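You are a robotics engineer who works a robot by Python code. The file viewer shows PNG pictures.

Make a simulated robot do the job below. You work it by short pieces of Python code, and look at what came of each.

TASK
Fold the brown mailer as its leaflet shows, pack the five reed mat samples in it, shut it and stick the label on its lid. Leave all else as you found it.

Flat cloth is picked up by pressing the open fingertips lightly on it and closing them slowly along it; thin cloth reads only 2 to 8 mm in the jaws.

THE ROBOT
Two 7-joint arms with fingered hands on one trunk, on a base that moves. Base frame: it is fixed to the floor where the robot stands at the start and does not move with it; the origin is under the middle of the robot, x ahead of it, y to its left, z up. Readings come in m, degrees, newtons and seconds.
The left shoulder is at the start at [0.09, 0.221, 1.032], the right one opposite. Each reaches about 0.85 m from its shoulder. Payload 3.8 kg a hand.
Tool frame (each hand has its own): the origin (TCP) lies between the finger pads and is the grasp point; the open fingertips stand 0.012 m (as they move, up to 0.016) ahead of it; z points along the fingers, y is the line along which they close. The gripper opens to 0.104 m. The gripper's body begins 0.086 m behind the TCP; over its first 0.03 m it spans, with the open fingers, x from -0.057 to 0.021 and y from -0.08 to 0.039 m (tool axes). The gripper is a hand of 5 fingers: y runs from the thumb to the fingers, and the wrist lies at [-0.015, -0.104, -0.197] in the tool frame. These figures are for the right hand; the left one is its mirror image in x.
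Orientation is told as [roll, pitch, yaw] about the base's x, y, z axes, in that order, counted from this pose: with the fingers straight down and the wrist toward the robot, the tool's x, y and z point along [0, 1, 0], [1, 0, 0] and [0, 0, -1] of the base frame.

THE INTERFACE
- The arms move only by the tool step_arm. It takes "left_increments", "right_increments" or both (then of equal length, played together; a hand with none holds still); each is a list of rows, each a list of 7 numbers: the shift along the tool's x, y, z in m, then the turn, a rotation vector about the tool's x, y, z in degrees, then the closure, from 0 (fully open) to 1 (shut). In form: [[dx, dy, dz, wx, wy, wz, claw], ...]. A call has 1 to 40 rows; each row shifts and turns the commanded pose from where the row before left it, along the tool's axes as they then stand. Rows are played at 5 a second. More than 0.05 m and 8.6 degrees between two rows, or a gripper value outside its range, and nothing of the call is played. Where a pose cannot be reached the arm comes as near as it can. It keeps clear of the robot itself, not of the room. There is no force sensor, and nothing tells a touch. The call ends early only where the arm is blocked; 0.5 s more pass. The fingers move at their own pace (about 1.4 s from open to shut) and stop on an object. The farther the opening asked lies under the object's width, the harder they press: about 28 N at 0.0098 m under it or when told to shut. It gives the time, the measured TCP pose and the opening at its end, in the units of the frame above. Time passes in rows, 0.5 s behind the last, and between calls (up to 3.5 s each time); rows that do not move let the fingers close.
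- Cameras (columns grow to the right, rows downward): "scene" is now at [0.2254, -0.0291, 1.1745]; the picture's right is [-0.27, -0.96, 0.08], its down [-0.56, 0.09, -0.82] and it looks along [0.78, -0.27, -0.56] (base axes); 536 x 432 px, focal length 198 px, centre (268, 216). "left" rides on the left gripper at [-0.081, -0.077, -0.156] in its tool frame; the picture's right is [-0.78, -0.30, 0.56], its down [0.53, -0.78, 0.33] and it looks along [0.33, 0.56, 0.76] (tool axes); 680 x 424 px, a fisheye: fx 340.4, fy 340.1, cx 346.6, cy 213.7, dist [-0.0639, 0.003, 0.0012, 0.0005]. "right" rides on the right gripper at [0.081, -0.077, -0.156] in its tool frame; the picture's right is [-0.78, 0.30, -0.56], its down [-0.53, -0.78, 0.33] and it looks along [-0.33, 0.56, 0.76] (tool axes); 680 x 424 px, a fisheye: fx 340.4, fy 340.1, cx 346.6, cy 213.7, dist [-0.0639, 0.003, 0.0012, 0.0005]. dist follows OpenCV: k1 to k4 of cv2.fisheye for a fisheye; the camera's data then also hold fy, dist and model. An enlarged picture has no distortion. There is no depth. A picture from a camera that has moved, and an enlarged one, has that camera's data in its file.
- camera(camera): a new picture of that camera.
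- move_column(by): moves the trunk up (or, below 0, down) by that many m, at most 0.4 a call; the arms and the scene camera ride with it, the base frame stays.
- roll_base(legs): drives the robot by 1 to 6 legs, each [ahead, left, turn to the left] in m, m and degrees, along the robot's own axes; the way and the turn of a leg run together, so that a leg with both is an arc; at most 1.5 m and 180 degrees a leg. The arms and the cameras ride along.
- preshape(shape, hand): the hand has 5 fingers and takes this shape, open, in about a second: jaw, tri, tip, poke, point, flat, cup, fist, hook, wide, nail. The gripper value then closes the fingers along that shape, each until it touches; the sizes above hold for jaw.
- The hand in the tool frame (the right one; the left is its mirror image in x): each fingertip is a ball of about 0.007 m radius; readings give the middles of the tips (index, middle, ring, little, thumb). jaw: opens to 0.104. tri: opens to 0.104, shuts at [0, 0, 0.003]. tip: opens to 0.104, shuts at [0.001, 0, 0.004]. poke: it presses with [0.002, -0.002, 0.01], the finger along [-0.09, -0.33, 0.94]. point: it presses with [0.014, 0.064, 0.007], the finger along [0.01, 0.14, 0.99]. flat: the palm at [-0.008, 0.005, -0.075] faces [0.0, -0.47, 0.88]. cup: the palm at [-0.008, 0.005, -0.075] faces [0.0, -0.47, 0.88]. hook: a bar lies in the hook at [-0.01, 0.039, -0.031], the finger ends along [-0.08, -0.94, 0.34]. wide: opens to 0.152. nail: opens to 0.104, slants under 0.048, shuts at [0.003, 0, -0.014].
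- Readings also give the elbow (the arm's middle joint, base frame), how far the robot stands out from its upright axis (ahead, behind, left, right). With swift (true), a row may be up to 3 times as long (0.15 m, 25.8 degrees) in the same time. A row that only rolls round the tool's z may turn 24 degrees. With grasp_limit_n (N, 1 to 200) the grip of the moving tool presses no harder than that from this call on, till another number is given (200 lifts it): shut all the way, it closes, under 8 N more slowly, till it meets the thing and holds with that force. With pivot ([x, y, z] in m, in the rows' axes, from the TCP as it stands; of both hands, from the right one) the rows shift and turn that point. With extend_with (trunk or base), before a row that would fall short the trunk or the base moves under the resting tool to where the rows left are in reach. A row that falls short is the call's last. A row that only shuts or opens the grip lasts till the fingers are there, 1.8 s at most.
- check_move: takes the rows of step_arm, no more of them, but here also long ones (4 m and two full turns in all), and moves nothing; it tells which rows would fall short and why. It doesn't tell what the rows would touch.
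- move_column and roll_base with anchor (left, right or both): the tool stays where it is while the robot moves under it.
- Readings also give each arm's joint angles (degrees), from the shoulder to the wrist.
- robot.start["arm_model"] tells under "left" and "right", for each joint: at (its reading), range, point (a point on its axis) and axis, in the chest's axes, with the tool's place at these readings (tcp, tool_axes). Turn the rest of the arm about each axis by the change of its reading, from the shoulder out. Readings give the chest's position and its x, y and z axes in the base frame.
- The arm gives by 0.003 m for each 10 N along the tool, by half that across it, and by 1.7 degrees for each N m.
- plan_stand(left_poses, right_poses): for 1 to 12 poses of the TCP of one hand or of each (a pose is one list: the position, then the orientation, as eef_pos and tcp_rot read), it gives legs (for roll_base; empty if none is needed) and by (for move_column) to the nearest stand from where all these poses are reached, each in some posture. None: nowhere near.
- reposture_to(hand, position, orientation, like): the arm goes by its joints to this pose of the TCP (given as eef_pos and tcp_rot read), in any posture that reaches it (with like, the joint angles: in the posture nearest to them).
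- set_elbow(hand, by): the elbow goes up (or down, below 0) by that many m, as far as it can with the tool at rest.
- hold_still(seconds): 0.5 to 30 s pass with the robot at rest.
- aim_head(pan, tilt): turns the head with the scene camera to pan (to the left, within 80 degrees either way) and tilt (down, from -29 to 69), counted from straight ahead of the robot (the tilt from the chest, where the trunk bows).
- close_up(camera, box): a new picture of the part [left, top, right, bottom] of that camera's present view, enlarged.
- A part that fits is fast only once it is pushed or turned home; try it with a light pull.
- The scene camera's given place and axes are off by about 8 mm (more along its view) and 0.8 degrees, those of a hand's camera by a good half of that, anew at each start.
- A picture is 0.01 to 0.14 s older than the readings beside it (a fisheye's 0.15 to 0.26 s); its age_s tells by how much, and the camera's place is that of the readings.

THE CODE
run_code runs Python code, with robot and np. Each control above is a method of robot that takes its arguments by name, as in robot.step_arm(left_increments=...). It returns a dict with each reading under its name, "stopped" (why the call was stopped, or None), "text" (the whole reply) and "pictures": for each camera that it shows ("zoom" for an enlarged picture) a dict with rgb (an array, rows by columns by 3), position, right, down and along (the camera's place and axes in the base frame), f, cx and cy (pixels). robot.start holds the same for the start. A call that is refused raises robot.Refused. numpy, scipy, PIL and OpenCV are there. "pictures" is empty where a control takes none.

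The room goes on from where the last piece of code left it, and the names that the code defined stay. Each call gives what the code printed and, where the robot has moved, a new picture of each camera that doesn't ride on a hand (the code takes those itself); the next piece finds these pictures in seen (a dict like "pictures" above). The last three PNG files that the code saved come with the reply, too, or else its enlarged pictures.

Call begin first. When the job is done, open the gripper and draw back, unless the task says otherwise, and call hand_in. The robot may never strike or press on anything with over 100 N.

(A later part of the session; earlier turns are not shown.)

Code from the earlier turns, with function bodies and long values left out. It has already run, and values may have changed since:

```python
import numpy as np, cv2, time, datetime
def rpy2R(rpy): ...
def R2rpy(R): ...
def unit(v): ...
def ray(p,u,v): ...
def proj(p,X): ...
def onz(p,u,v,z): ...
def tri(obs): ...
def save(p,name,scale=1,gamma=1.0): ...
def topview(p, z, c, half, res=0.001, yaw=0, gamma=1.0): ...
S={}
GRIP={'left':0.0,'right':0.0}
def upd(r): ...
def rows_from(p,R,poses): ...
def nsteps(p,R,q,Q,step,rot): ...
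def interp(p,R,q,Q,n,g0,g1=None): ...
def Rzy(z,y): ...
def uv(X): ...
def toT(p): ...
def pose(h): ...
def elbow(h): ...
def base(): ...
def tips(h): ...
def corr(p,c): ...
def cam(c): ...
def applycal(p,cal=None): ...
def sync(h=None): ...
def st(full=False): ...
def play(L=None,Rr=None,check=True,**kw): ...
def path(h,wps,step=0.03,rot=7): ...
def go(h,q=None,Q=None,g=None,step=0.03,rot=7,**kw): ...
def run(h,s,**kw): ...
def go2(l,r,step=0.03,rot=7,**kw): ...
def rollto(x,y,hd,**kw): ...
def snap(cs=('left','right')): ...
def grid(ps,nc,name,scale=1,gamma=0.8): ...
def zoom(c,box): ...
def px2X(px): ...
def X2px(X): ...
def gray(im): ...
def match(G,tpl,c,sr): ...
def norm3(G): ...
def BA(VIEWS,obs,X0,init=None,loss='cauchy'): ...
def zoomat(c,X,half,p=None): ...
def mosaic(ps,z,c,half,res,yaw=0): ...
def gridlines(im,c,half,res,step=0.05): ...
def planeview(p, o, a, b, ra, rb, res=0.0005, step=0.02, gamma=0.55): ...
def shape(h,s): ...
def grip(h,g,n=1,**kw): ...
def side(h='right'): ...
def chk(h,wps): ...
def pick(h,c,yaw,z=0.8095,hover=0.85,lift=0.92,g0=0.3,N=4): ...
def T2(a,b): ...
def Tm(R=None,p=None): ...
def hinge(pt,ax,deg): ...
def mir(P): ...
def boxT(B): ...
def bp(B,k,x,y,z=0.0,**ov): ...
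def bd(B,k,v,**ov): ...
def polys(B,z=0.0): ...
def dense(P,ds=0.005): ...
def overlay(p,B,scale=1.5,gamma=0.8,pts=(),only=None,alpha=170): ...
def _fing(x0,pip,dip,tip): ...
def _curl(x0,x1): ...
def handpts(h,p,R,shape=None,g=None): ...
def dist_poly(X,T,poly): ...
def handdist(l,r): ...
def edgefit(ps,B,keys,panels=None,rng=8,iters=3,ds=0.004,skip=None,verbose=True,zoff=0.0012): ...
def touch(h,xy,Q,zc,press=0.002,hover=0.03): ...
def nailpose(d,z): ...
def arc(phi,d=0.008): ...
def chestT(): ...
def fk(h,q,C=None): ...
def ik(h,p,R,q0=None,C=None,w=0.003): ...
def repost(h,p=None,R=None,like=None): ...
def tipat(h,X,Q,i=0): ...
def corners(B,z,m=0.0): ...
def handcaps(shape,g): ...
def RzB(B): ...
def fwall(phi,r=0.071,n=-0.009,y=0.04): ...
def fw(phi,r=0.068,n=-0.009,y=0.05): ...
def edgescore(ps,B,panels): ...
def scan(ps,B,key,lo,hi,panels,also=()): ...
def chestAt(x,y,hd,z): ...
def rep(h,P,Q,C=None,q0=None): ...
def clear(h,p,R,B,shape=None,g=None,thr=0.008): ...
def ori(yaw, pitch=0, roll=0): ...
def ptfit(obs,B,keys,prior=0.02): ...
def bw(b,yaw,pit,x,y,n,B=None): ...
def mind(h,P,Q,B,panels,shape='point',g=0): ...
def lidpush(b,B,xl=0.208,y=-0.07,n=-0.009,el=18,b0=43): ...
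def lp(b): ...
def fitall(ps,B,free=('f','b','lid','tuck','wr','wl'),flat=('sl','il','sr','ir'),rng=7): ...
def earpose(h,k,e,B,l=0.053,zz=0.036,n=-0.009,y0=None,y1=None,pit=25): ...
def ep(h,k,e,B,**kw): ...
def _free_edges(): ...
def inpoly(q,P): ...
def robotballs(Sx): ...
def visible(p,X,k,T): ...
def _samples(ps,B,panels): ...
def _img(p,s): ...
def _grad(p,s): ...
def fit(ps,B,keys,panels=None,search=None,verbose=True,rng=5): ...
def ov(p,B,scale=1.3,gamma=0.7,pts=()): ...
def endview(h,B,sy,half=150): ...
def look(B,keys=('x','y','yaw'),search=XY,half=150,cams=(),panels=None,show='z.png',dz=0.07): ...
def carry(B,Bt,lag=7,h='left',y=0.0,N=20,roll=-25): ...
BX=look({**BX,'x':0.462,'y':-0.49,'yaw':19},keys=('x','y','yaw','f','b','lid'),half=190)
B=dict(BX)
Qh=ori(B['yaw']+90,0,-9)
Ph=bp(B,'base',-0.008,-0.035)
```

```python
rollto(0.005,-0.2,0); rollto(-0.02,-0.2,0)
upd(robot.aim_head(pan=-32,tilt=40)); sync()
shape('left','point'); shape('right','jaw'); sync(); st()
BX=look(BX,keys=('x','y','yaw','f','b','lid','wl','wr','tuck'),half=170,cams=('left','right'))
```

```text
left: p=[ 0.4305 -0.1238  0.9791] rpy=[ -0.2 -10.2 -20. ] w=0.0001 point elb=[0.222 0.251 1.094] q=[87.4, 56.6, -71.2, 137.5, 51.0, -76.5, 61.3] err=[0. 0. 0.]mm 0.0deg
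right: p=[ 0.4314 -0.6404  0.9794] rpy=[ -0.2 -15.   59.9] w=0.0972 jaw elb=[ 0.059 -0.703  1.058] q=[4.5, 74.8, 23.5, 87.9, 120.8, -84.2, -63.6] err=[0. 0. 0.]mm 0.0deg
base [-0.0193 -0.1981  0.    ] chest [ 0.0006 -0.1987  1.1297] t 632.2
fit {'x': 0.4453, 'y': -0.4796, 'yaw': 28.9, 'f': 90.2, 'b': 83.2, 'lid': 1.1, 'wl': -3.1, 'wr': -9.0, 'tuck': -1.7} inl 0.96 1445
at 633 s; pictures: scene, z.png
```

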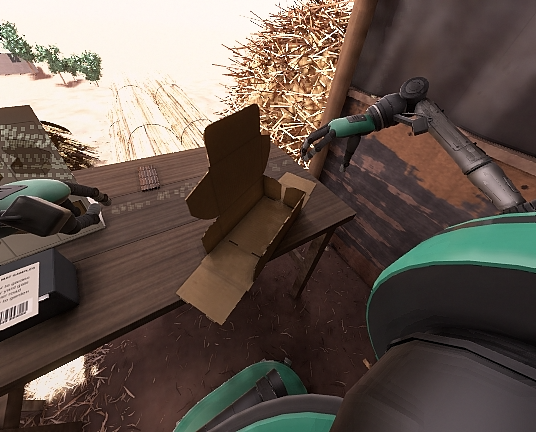

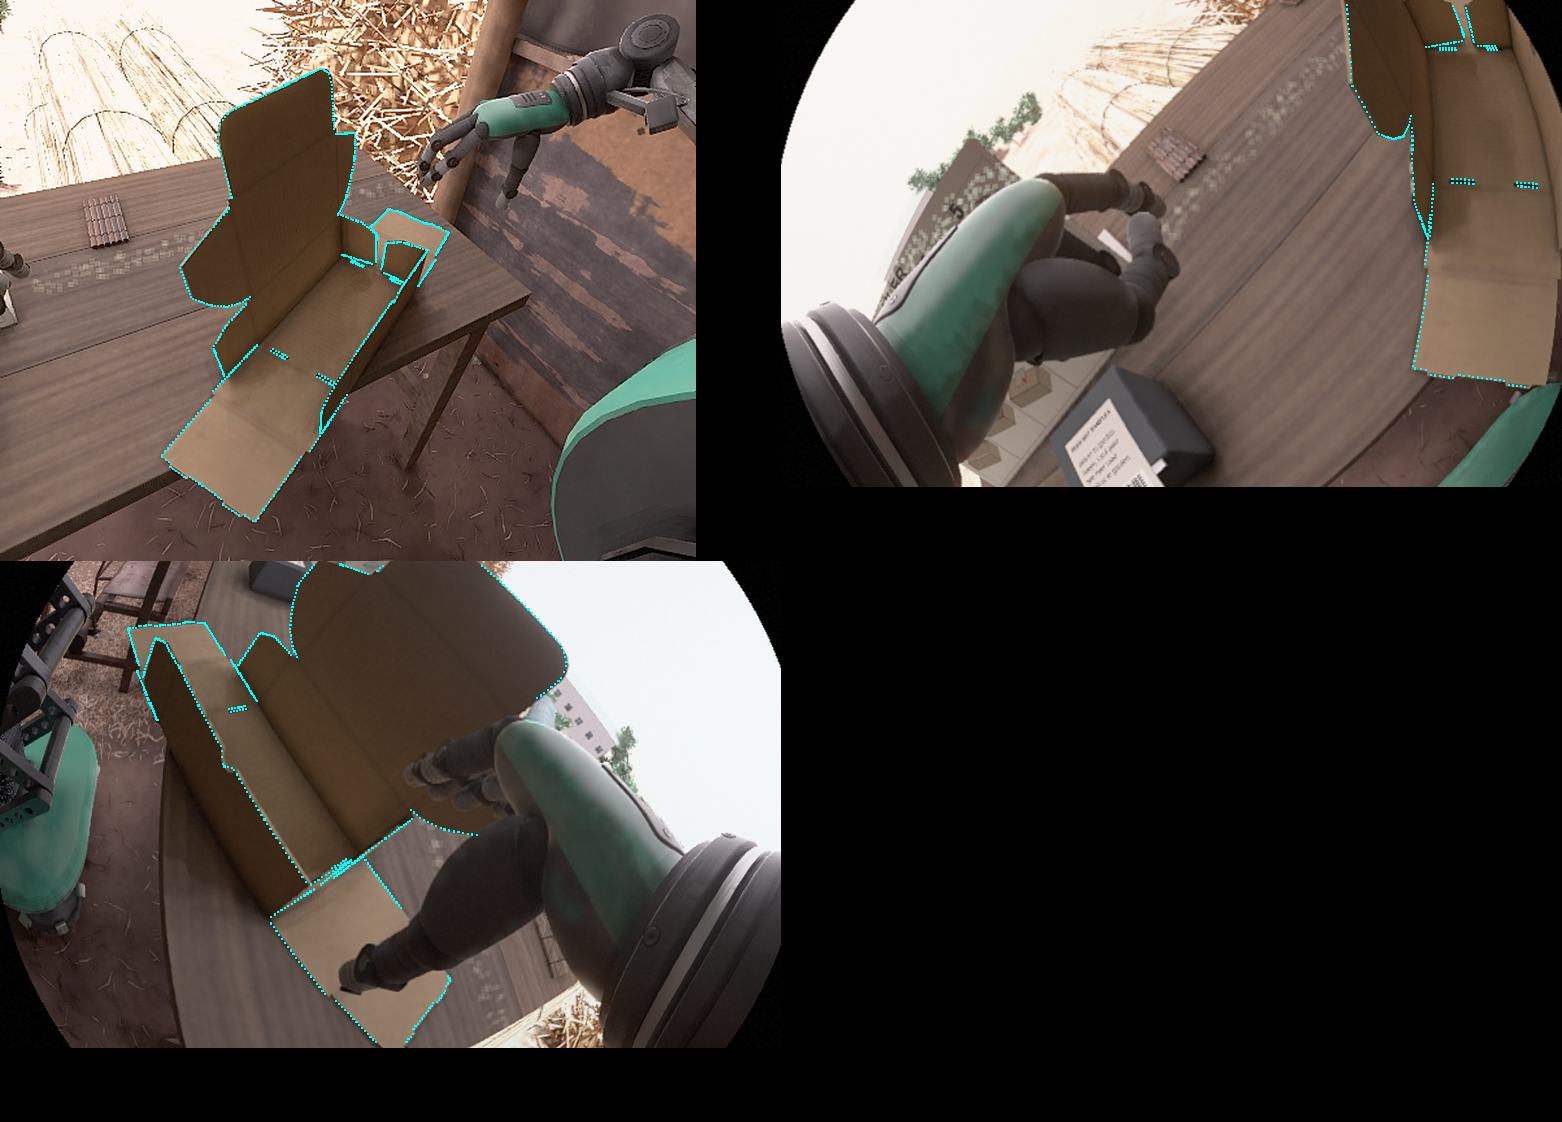

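```python
B=dict(BX)
def holdbase(h,B,cx=-0.008,cy=-0.035,rl=None,press=0.009,hov=0.93):
    sg=1 if h=='right' else -1; rl=-9*sg if rl is None else rl
    Q=ori(B['yaw']+90*sg,0,rl); P=bp(B,'base',cx,cy); zc=0.8135
    d=-Q[:,2]/-Q[2,2]
    for z in(hov,0.88,0.85,0.82):
        print(z,clear(h,[P[0],P[1],z],Q,B,'jaw',0))
    go(h,[P[0],P[1],hov],Q,0.0); sync(h)
    go(h,[P[0],P[1],0.825],Q,step=0.02); sync(h)
    go(h,[P[0],P[1],zc-press],Q,step=0.005); print('hold',pose(h)[0],'cmd',zc-press)
holdbase('right',B)
st()
```

```text
0.93 {}
0.88 {}
0.85 {}
0.82 {'base': (6, (6, 59, 3))}
hold [ 0.4546 -0.5132  0.8114] cmd 0.8045
left: p=[ 0.4303 -0.1231  0.9797] rpy=[ -0.2 -10.2 -20. ] w=0.0001 point elb=[0.223 0.248 1.095] q=[87.4, 56.6, -71.2, 137.5, 51.0, -76.5, 61.3] err=[-0.2  0.7  0.6]mm 0.0deg
right: p=[ 0.4546 -0.5132  0.8114] rpy=[ -9.5  -0.9 118.6] w=0.102 jaw elb=[ 0.164 -0.652  0.998] q=[46.8, 56.4, -34.3, 82.4, 101.9, -96.3, -107.0] err=[-0.5  0.9  6.9]mm 1.1deg
base [-0.0192 -0.1983  0.    ] chest [-0.0004 -0.1977  1.1308] t 638.6
at 639 s; pictures: scene
```

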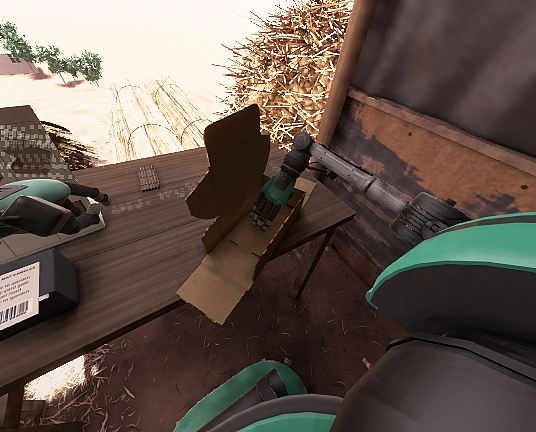

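```python
P,Q,Bq=earpose('left','efl',-18,B)
go('left',[0.33,-0.2,0.95],ori(-30,20)); 
go('left',P+[0,0,0.10],Q); sync('left'); st()
go('left',P,Q,step=0.02); sync('left'); go('left',P,Q); st()
BX=look(B,keys=('x','y','yaw','f','efl'),search={'efl':(-5,5)},half=120,cams=('left',))
```

```text
CHECK: left hand would fall short: row 2, 3, 4, 5 (row 2: joint 4 at its end (1 is at the shoulder); short by 0.01 m and 1.0 degrees; the last pose is in reach with the trunk moved by 0.1 m; with extend_with the robot looks for a place from which the rows are in reach)
left fingertips at the last pose, as now bent (base frame): [[0.446, 0.006, 0.973], [0.359, 0.025, 1.002], [0.353, 0.04, 1.006], [0.351, 0.051, 1.011], [0.407, 0.0, 0.987]]
Traceback (most recent call last):
  File "code109", line 2, in <module>
    go('left',[0.33,-0.2,0.95],ori(-30,20));
    ~~^^^^^^^^^^^^^^^^^^^^^^^^^^^^^^^^^^^^^
RuntimeError: not reachable
at 639 s; pictures: scene
```

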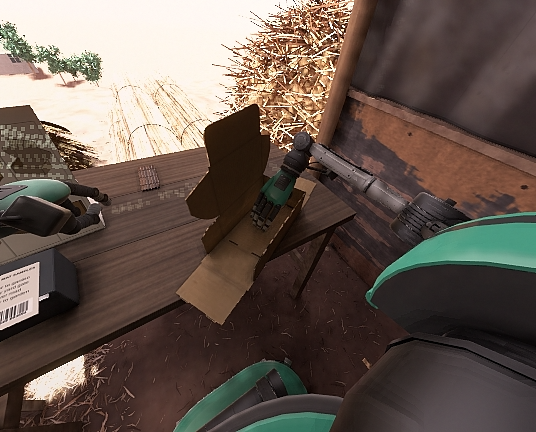

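```python
def pclear(h,seq,B,shape=None,thr=0.008):
    out={}
    for i,(p,R,g) in enumerate(seq):
        for k,v in clear(h,p,R,B,shape,g,thr).items():
            if k not in out or v[0]<out[k][0]: out[k]=(v[0],v[1],i)
    return out
def safe(h,wps,B,step=0.025,rot=7,thr=0.006,ignore=(),**kw):
    s=path(h,wps,step,rot); c=pclear(h,s,B,thr=0.012); print('clear',c)
    bad={k:v for k,v in c.items() if v[0]<thr*1000 and k not in ignore}
    if bad: raise RuntimeError('too near %s'%bad)
    o='right' if h=='left' else 'left'; d=min(handdist(*([(p,R,S[h+'_shape'],g),(*pose(o),S[o+'_shape'],GRIP[o])][::1 if h=='left' else -1])) for p,R,g in s[::2]+s[-1:])
    if d<0.01: raise RuntimeError('hands near %.3f'%d)
    return run(h,s,**kw)
P,Q,Bq=earpose('left','efl',-18,B)
safe('left',[([0.41,-0.17,0.88],ori(-25,10)),([0.31,-0.24,0.845],ori(-30,15)),([0.245,-0.29,0.83],ori(-33,22)),(P+[-0.012,0,0.005],Q)],B)
sync('left'); go('left',P,Q); st()
BX=look(B,keys=('x','y','yaw','f','efl'),search={'efl':(-5,5)},half=120,cams=('left',))
```

```text
clear {'efl': (10, (-14, 64, 0), 15)}
CHECK: left hand would fall short: row 13, 14, 15, 16, 17, 18 (row 13: the arm would meet the robot's body; short by 0.004 m and 0.0 degrees; the last pose is in reach with the trunk moved by 0.05 m; with extend_with the robot looks for a place from which the rows are in reach)
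left fingertips at the last pose, as now bent (base frame): [[0.44, -0.168, 0.843], [0.353, -0.145, 0.866], [0.348, -0.13, 0.869], [0.345, -0.118, 0.873], [0.4, -0.173, 0.854]]
Traceback (most recent call last):
  File "code110", line 15, in <module>
    safe('left',[([0.41,-0.17,0.88],ori(-25,10)),([0.31,-0.24,0.845],ori(-30,15)),([0.245,-0.29,0.83],ori(-33,22)),(P+[-0.012,0,0.005],Q)],B)
    ~~~~^^^^^^^^^^^^^^^^^^^^^^^^^^^^^^^^^^^^^^^^^^^^^^^^^^^^^^^^^^^^^^^^^^^^^^^^^^^^^^^^^^^^^^^^^^^^^^^^^^^^^^^^^^^^^^^^^^^^^^^^^^^^^^^^^^^^^
  File "code110", line 13, in safe
    return run(h,s,**kw)
RuntimeError: not reachable
at 639 s; pictures: scene
```

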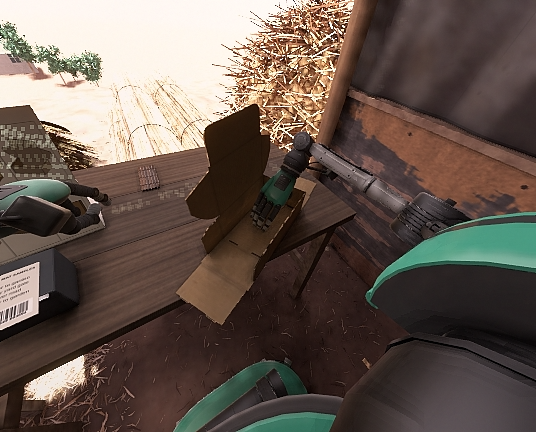

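```python
for y0 in(80,90,100):
  for pit in (15,25):
    o=[]
    for e in(-18,0,20,45,90,135):
        P,Q,Bq=earpose('left','efl',e,B,y0=y0,pit=pit); o.append(clear('left',P,Q,Bq,'point',0,0.006))
    P,Q,Bq=earpose('left','efl',-18,B,y0=y0,pit=pit); print(y0,pit,o); rep('left',P,Q)
```

```text
80 15 [{}, {'efl': (1, (-14, 64, 0))}, {'efl': (1, (-14, 64, 0))}, {'efl': (0, (-14, 64, 0))}, {'efl': (0, (-14, 64, 0))}, {'efl': (0, (-14, 64, 0))}]
left [ 0.258 -0.328  0.821] [ 23  19 -69 135  -2 -73  27]  0.0 elb [0.11 0.09 0.85] wr [ 0.17 -0.2   0.98]
80 25 [{}, {'efl': (1, (-14, 64, 0))}, {'efl': (1, (-14, 64, 0))}, {'efl': (0, (-14, 64, 0))}, {'efl': (0, (-14, 64, 0))}, {'efl': (0, (-14, 64, 0))}]
left [ 0.26  -0.331  0.811] [  9  23 -65 134 -11 -54  22]  0.0 elb [0.05 0.11 0.84] wr [ 0.16 -0.18  0.95]
90 15 [{}, {'efl': (0, (-14, 61, -28))}, {'efl': (1, (-14, 64, 0))}, {'efl': (1, (-14, 64, 0))}, {'efl': (0, (-14, 64, 0))}, {'efl': (0, (-14, 64, 0))}]
left [ 0.268 -0.324  0.821] [ 26  23 -65 133  13 -67  17]  0.0 elb [0.13 0.11 0.86] wr [ 0.21 -0.18  0.98]
90 25 [{}, {'efl': (0, (-14, 63, -21))}, {'efl': (1, (-14, 64, 0))}, {'efl': (1, (-14, 64, 0))}, {'efl': (0, (-14, 64, 0))}, {'efl': (0, (-14, 64, 0))}]
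left [ 0.27  -0.327  0.811] [ 15  26 -61 133   8 -50  11]  0.0 elb [0.08 0.13 0.85] wr [ 0.2  -0.16  0.95]
100 15 [{}, {'efl': (-2, (-14, 61, -28))}, {'efl': (1, (-14, 64, 0))}, {'efl': (1, (-14, 64, 0))}, {'efl': (0, (-14, 64, 0))}, {'efl': (0, (-14, 64, 0))}]
left [ 0.279 -0.322  0.821] [ 31  25 -62 130  29 -62   5]  0.0 elb [0.15 0.12 0.87] wr [ 0.24 -0.17  0.98]
100 25 [{}, {'efl': (-2, (-14, 61, -28))}, {'efl': (1, (-14, 64, 0))}, {'efl': (1, (-14, 64, 0))}, {'efl': (0, (-14, 64, 0))}, {'efl': (0, (-14, 64, 0))}]
left [ 0.28  -0.325  0.811] [ 23  29 -60 130  29 -46  -1]  0.0 elb [0.12 0.14 0.87] wr [ 0.24 -0.15  0.95]
at 639 s; pictures: none, as the robot has not moved
```

```python
kwf=dict(y0=90,pit=22)
P,Q,Bq=earpose('left','efl',-18,B,**kwf)
safe('left',[([0.41,-0.17,0.88],ori(-35,10)),([0.32,-0.24,0.85],ori(-52,18)),([0.262,-0.29,0.83],Q),(P+[-0.008,0,0.003],Q)],B)
sync('left'); go('left',P,Q); st()
BX=look(B,keys=('x','y','yaw','f','efl'),search={'efl':(-5,5)},half=120,cams=('left',))
```

```text
clear {}
left: p=[ 0.2693 -0.324   0.8146] rpy=[ -0.  -22.  -61.1] w=0.0001 point elb=[0.241 0.16  0.955] q=[59.1, 33.5, -94.2, 134.0, 3.5, -51.5, 53.4] err=[0.3 2.1 0.8]mm 0.0deg
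right: p=[ 0.4546 -0.5128  0.8127] rpy=[ -9.7  -0.6 118.5] w=0.0944 jaw elb=[ 0.163 -0.655  0.997] q=[46.9, 56.4, -34.2, 82.4, 101.8, -96.2, -107.0] err=[-0.6  1.3  8.2]mm 1.0deg
base [-0.0192 -0.1982  0.    ] chest [-0.0005 -0.1979  1.1308] t 643.2
fit {'x': 0.4445, 'y': -0.4798, 'yaw': 28.9, 'f': 90.1, 'efl': 0.2} inl 0.98 780
at 644 s; pictures: scene, z.png
```

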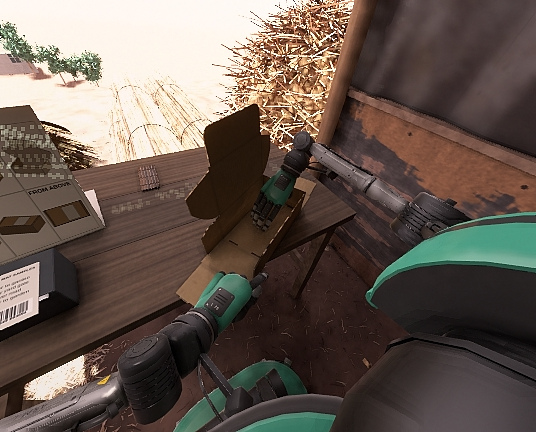

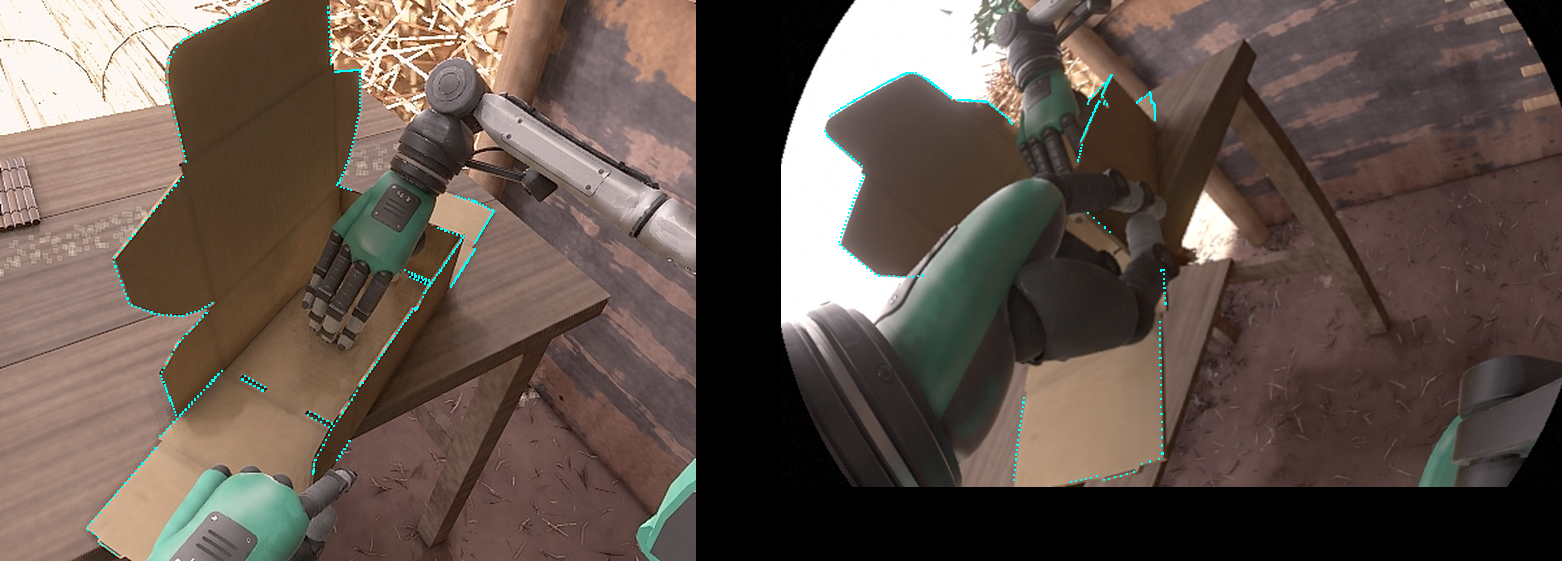

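```python
B=dict(BX)
run('left',[ep('left','efl',e,B,**kwf) for e in np.arange(-12,101,5.6)])
BX=look({**B,'efl':98},keys=('x','y','yaw','f','efl'),search={'efl':(-15,10),'f':(-3,6),'x':(-.006,.006),'y':(-.006,.006)},half=100,cams=('left','right')); st()
```

```text
fit {'x': 0.444, 'y': -0.4796, 'yaw': 28.9, 'f': 90.2, 'efl': 97.8} inl 0.99 938
left: p=[ 0.3625 -0.325   0.8134] rpy=[  0.3 -22.1 -64.5] w=0.0957 point elb=[0.27  0.16  1.003] q=[72.9, 33.6, -95.1, 119.8, 21.7, -34.2, 46.8] err=[-1.3  4.6 -0.2]mm 0.5deg
right: p=[ 0.4538 -0.5111  0.8124] rpy=[ -9.6  -0.5 118.5] w=0.094 jaw elb=[ 0.162 -0.652  0.999] q=[46.8, 56.5, -34.2, 82.8, 101.8, -96.1, -106.7] err=[-1.4  3.   7.9]mm 0.9deg
base [-0.0192 -0.1982  0.    ] chest [-0.0022 -0.1981  1.1286] t 650.5
at 651 s; pictures: scene, z.png
```

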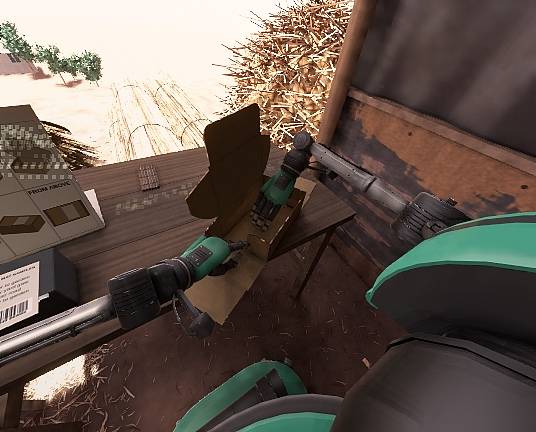

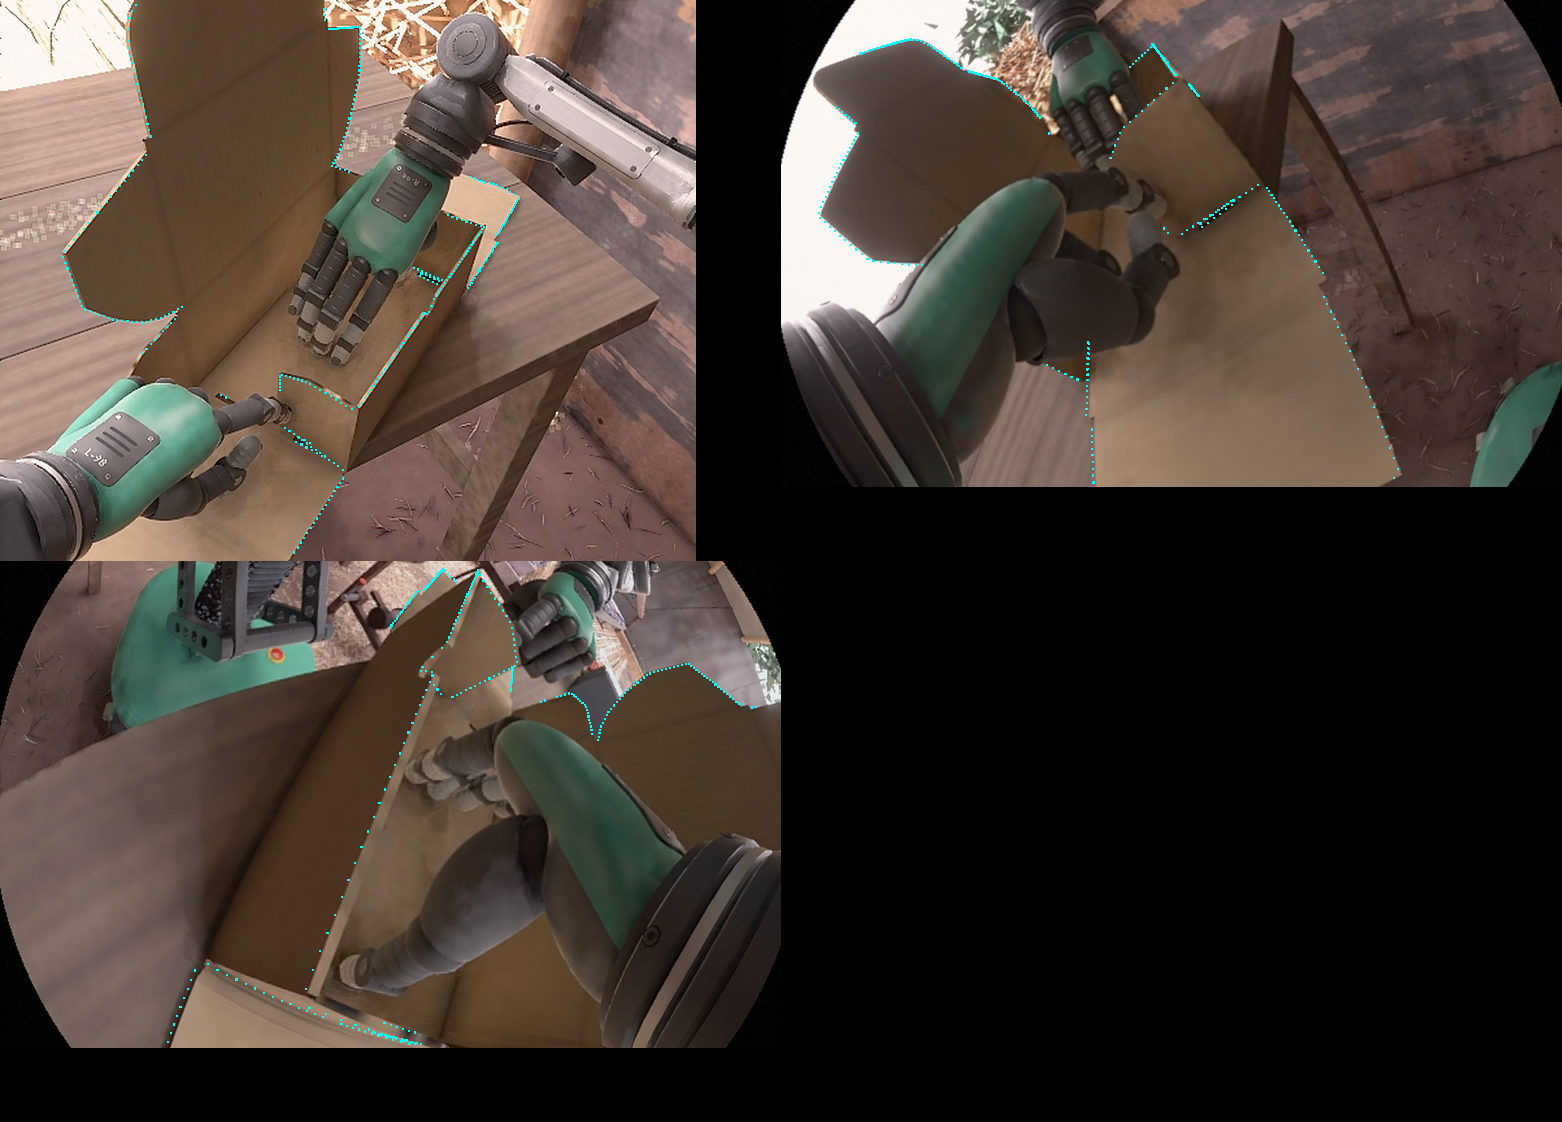

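```python
B=dict(BX); sync('left')
run('left',[ep('left','efl',e,B,**kwf) for e in np.arange(104,133,4)])
BX=look({**B,'efl':131},keys=('x','y','yaw','f','efl'),search={'efl':(-10,10),'f':(-3,6)},half=100,cams=('left','right')); st()
```

```text
fit {'x': 0.4444, 'y': -0.4795, 'yaw': 29.0, 'f': 88.0, 'efl': 133.1} inl 0.98 870
left: p=[ 0.3714 -0.3593  0.8111] rpy=[ -0.5 -22.  -66.2] w=0.0957 point elb=[0.285 0.128 0.999] q=[74.2, 26.9, -95.3, 113.2, 25.1, -32.7, 45.1] err=[ 0.3 -1.3 -2.4]mm 0.6deg
right: p=[ 0.4539 -0.5112  0.8125] rpy=[ -9.6  -0.7 118.7] w=0.0939 jaw elb=[ 0.162 -0.652  0.999] q=[46.9, 56.5, -34.2, 82.7, 101.9, -96.3, -106.9] err=[-1.3  2.9  8. ]mm 0.9deg
base [-0.0192 -0.1982  0.    ] chest [-0.002  -0.1981  1.1286] t 656.0
at 657 s; pictures: scene, z.png
```

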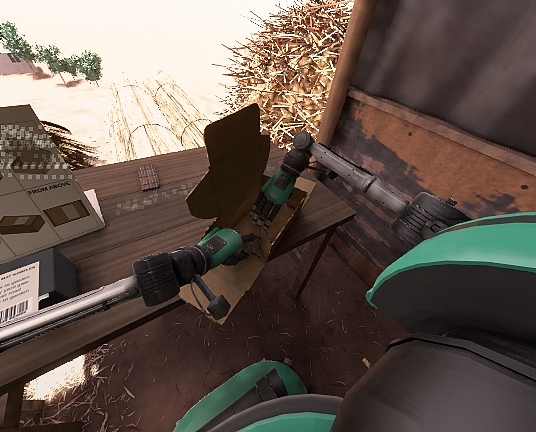

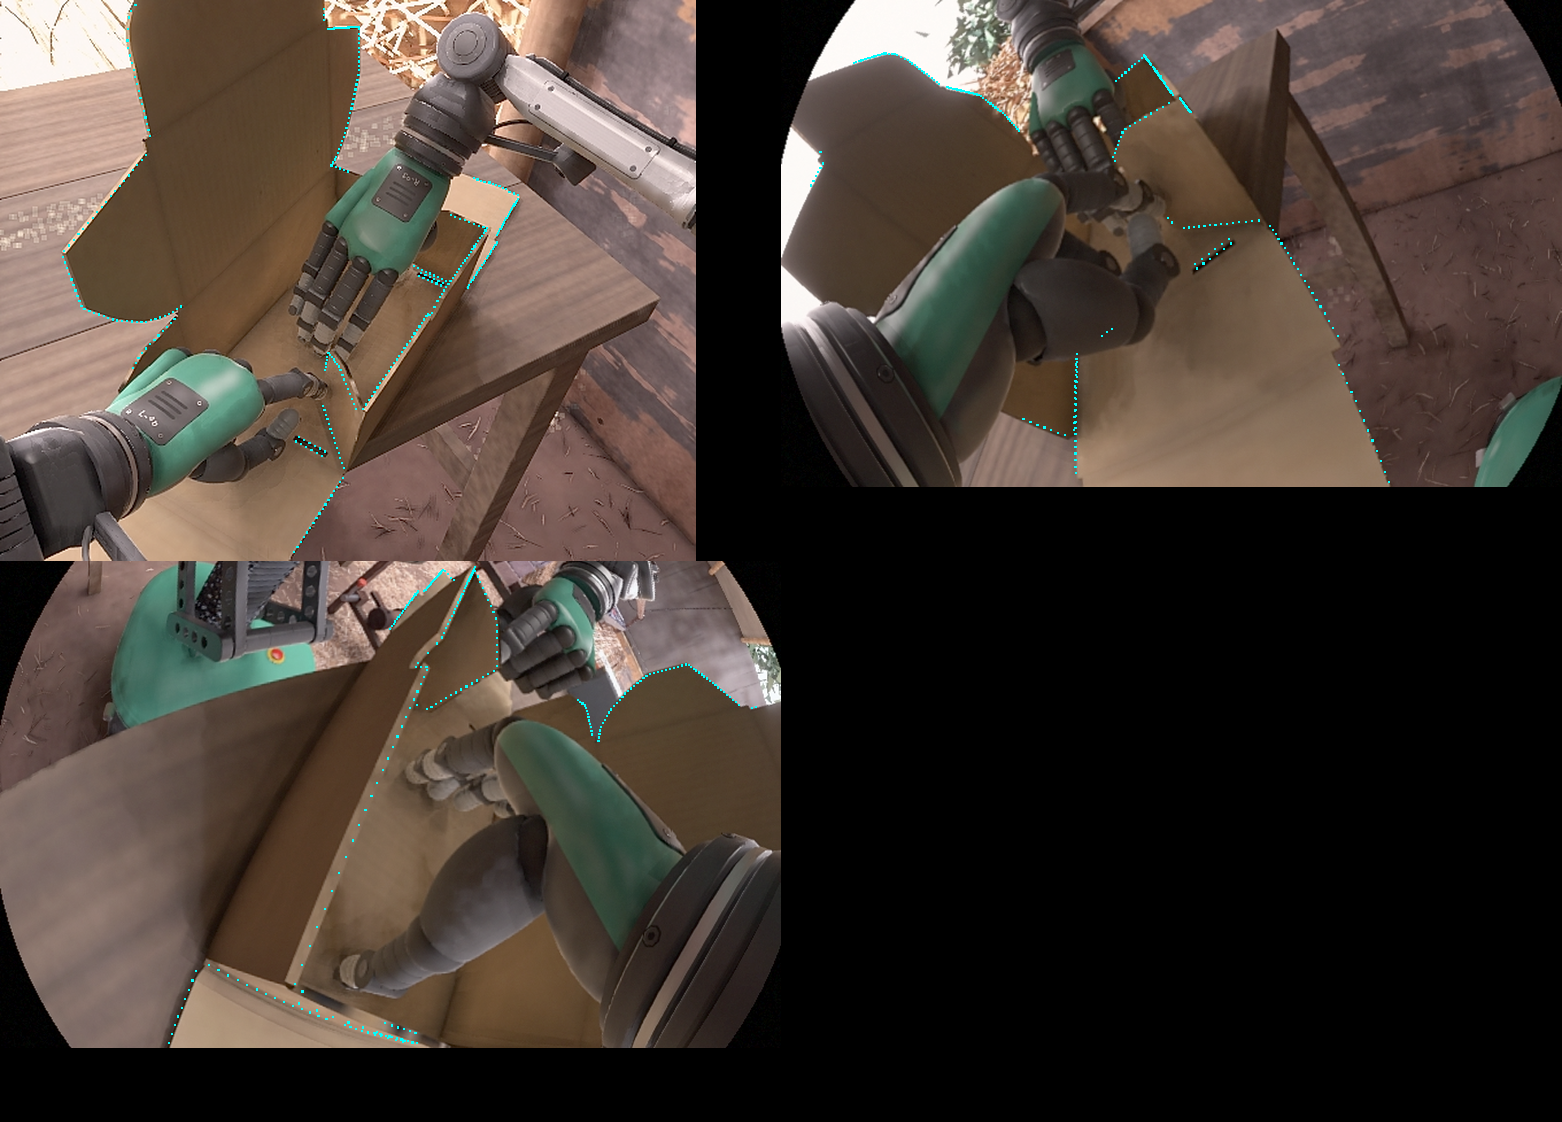

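```python
B=dict(BX)
run('left',[ep('left','efl',e,B,**kwf) for e in [134,134,134]+list(np.arange(128,66,-6))])
BX=look({**B,'efl':89},keys=('x','y','yaw','f','efl'),search={'efl':(-10,10),'f':(-3,6)},half=100,cams=('left','right')); st()
```

```text
fit {'x': 0.4445, 'y': -0.4801, 'yaw': 28.9, 'f': 84.7, 'efl': 101.7} inl 0.98 1003
left: p=[ 0.3405 -0.3121  0.8152] rpy=[ -0.3 -22.3 -63.5] w=0.0957 point elb=[0.256 0.176 0.992] q=[69.0, 37.1, -93.5, 125.2, 18.3, -36.8, 47.4] err=[-0.  -3.  -0.1]mm 0.4deg
right: p=[ 0.4537 -0.5108  0.8124] rpy=[ -9.7  -0.5 118.8] w=0.0901 jaw elb=[ 0.162 -0.652  0.999] q=[46.9, 56.5, -34.3, 82.8, 101.8, -96.2, -106.8] err=[-1.4  3.3  7.9]mm 0.9deg
base [-0.0193 -0.1981  0.    ] chest [-0.0021 -0.198   1.1286] t 662.1
at 663 s; pictures: scene, z.png
```

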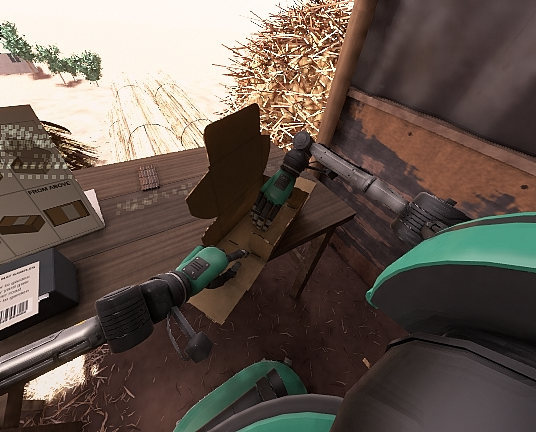

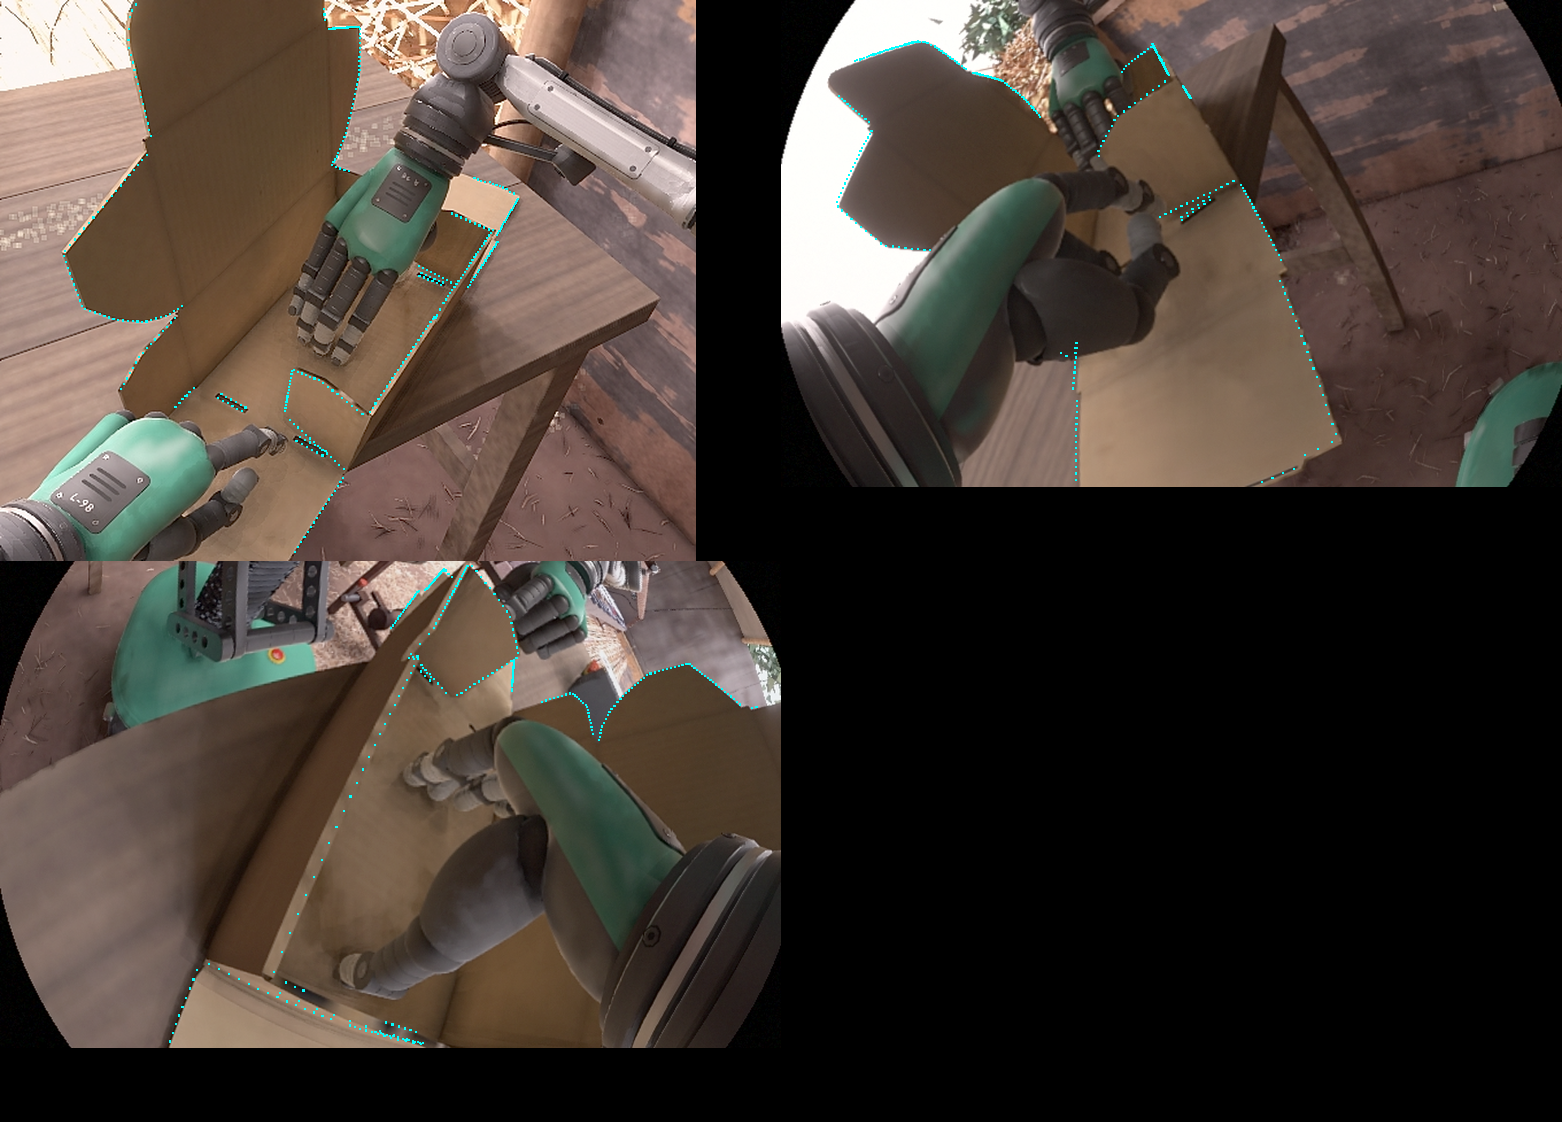

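```python
B=dict(BX)
kwi=dict(n=0.009,y0=90,y1=90,pit=-3,zz=0.052,l=0.046)
for e in(115,102,90,70,55):
    P,Q,Bq=earpose('left','efl',e,B,**kwi); print(e,clear('left',P,Q,Bq,'point',0,0.008),round(handdist((P,Q,'point',0),(*pose('right'),'jaw',0)),3)); rep('left',P,Q,q0=S['left_joint angles'])
```

```text
115 {'efl': (0, (-14, 63, -21))} 0.047
left [ 0.353 -0.361  0.86 ] [ 84  13 -87 108  55 -66  37]  0.0 elb [0.32 0.06 1.04] wr [ 0.32 -0.27  1.06]
102 {'efl': (0, (-14, 63, -21))} 0.052
left [ 0.353 -0.35   0.861] [ 84  15 -87 110  56 -66  37]  0.0 elb [0.32 0.07 1.05] wr [ 0.32 -0.26  1.06]
90 {'efl': (1, (-14, 63, -21))} 0.06
left [ 0.351 -0.341  0.861] [ 84  17 -87 112  56 -66  37]  0.0 elb [0.32 0.08 1.05] wr [ 0.32 -0.25  1.06]
70 {'efl': (1, (-14, 64, 0))} 0.075
left [ 0.343 -0.326  0.861] [ 84  20 -87 116  56 -66  38]  0.0 elb [0.31 0.09 1.05] wr [ 0.31 -0.24  1.06]
55 {'efl': (1, (-14, 64, 0))} 0.087
left [ 0.334 -0.318  0.861] [ 84  21 -88 118  55 -67  39]  0.0 elb [0.31 0.1  1.05] wr [ 0.3  -0.23  1.06]
at 663 s; pictures: none, as the robot has not moved
```

```python
P,Q,_=earpose('left','efl',122,B,**kwi)
p0=pose('left')[0]
safe('left',[(p0+[0,0,0.075],ori(B['yaw']-90,10)),(P+[0,0,0.05],Q)],B,thr=0.004); sync('left')
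safe('left',[(P,Q)],B,step=0.015,thr=0.002)
run('left',[ep('left','efl',e,B,**kwi) for e in np.arange(116,61,-6)])
BX=look({**B,'efl':62},keys=('x','y','yaw','f','efl'),search={'efl':(-12,12),'f':(-3,6)},half=100,cams=('left','right')); st()
```

```text
clear {}
clear {'efl': (-5, (-19, 34, -27), 3)}
Traceback (most recent call last):
  File "code117", line 4, in <module>
    safe('left',[(P,Q)],B,step=0.015,thr=0.002)
    ~~~~^^^^^^^^^^^^^^^^^^^^^^^^^^^^^^^^^^^^^^^
  File "code110", line 10, in safe
    if bad: raise RuntimeError('too near %s'%bad)
            ^^^^^^^^^^^^^^^^^^^^^^^^^^^^^^^^^^^^^
RuntimeError: too near {'efl': (-5, (-19, 34, -27), 3)}
at 667 s; pictures: scene
```

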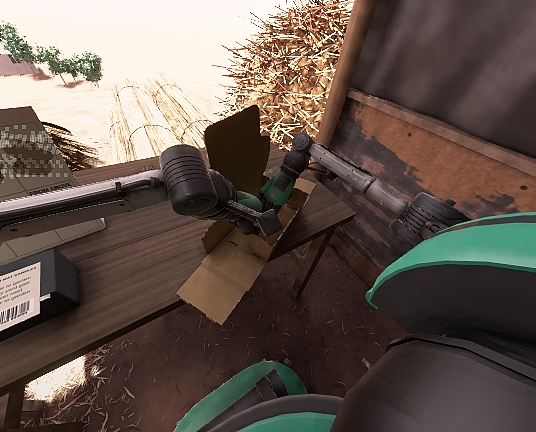

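```python
kwi['zz']=0.055
P,Q,_=earpose('left','efl',110,B,**kwi)
go('left',P+[0,0,0.04],Q); sync('left')
safe('left',[(P,Q)],B,step=0.012,thr=0.002)
run('left',[ep('left','efl',e,B,**kwi) for e in np.arange(104,61,-6)])
BX=look({**B,'efl':62},keys=('x','y','yaw','f','efl'),search={'efl':(-12,12),'f':(-3,6)},half=100,cams=('left','right')); st()
```

```text
clear {'efl': (4, (-19, 34, -27), 3)}
fit {'x': 0.4449, 'y': -0.4793, 'yaw': 28.9, 'f': 83.8, 'efl': 60.0} inl 0.98 855
left: p=[ 0.3369 -0.3209  0.8631] rpy=[  0.1   2.9 -61.3] w=0.0002 point elb=[0.321 0.092 1.076] q=[90.4, 20.3, -92.8, 117.4, 57.6, -62.0, 42.1] err=[-1.6  0.5 -0.7]mm 0.3deg
right: p=[ 0.4536 -0.5101  0.8119] rpy=[ -9.3  -0.9 118.8] w=0.0912 jaw elb=[ 0.162 -0.651  1.001] q=[46.9, 56.1, -34.5, 82.3, 101.8, -96.4, -106.8] err=[-1.6  4.   7.4]mm 1.0deg
base [-0.0193 -0.1981  0.    ] chest [-0.0021 -0.1981  1.1307] t 673.6
at 674 s; pictures: scene, z.png
```

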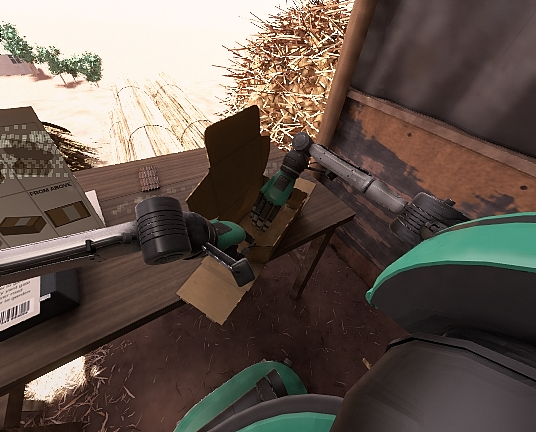

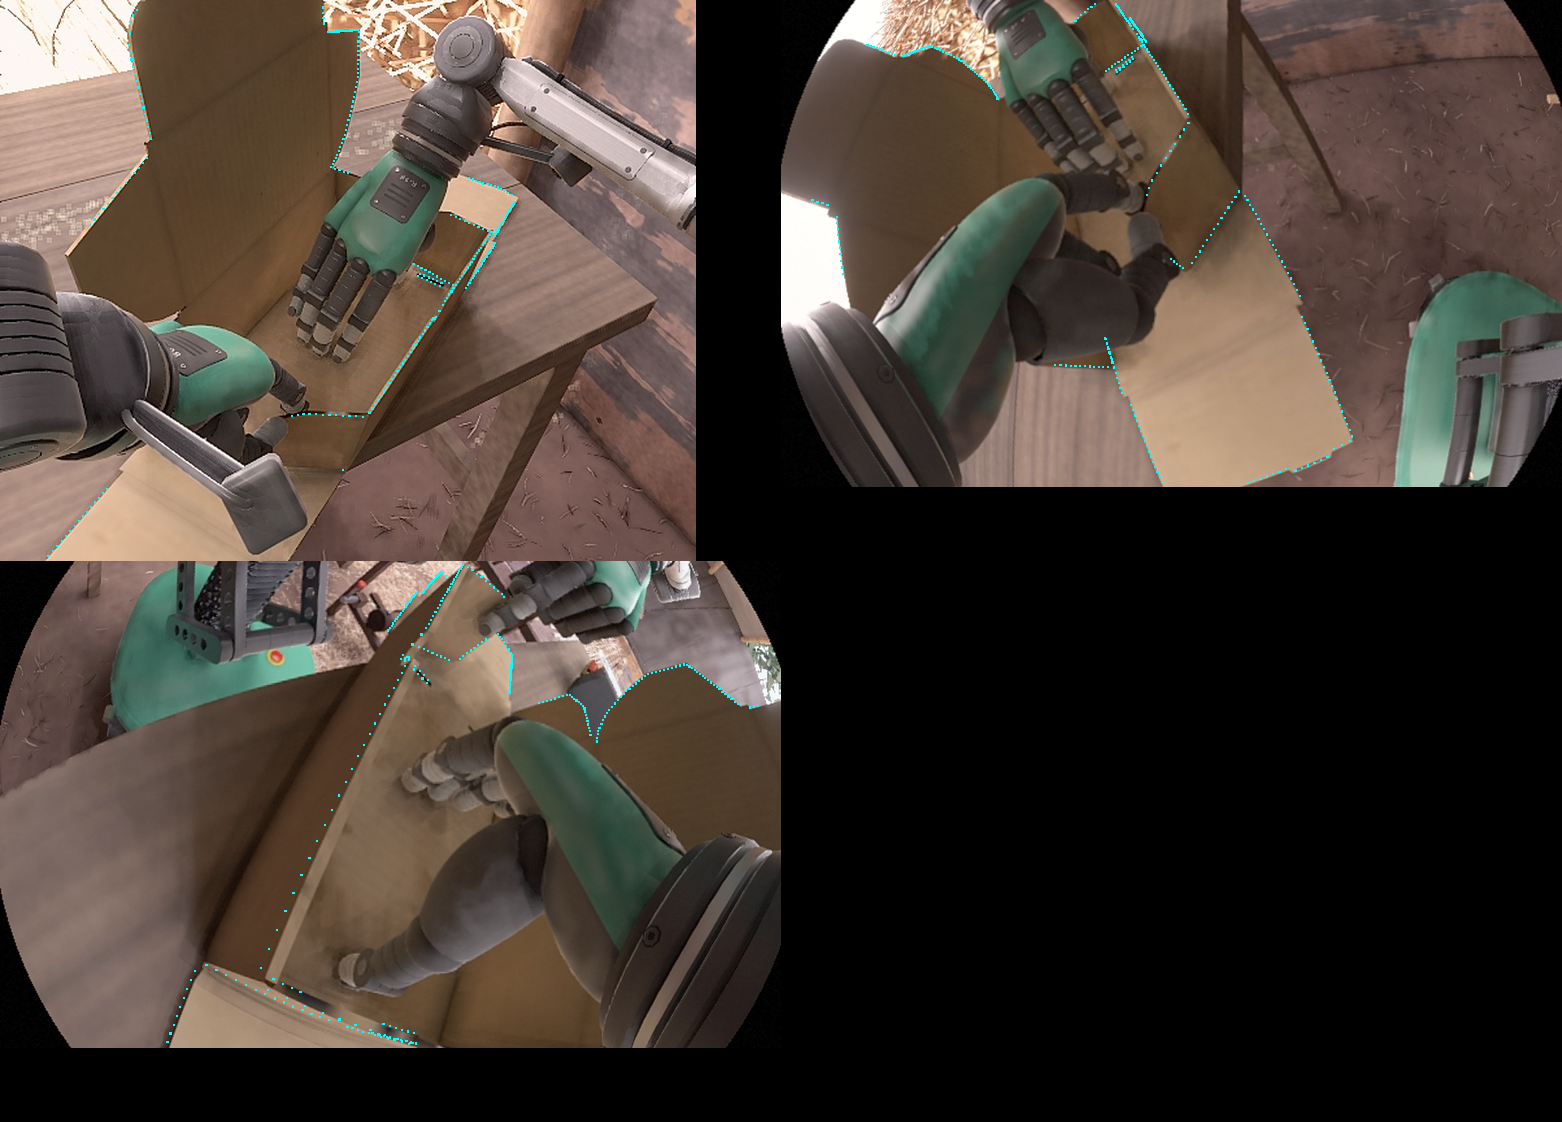

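```python
run('left',[ep('left','efl',e,B,**kwi) for e in [59,57,57,57]+list(np.arange(62,106,6))])
BX=look({**BX,'efl':91},keys=('x','y','yaw','f','efl'),search={'efl':(-12,12),'f':(-3,6)},half=100,cams=('left','right')); st()
```

```text
fit {'x': 0.4452, 'y': -0.4795, 'yaw': 28.9, 'f': 84.3, 'efl': 86.5} inl 0.95 851
left: p=[ 0.352  -0.3528  0.8632] rpy=[  0.1   3.  -61.4] w=0.0961 point elb=[0.329 0.066 1.08 ] q=[91.2, 14.3, -92.6, 110.1, 59.3, -61.4, 40.7] err=[-0.7 -0.9 -0.3]mm 0.4deg
right: p=[ 0.4536 -0.5103  0.8118] rpy=[ -9.3  -0.9 118.7] w=0.0909 jaw elb=[ 0.162 -0.651  1.001] q=[47.0, 56.2, -34.4, 82.4, 101.9, -96.4, -106.6] err=[-1.5  3.8  7.3]mm 1.0deg
base [-0.0193 -0.1981  0.    ] chest [-0.0012 -0.197   1.1315] t 679.4
at 680 s; pictures: scene, z.png
```

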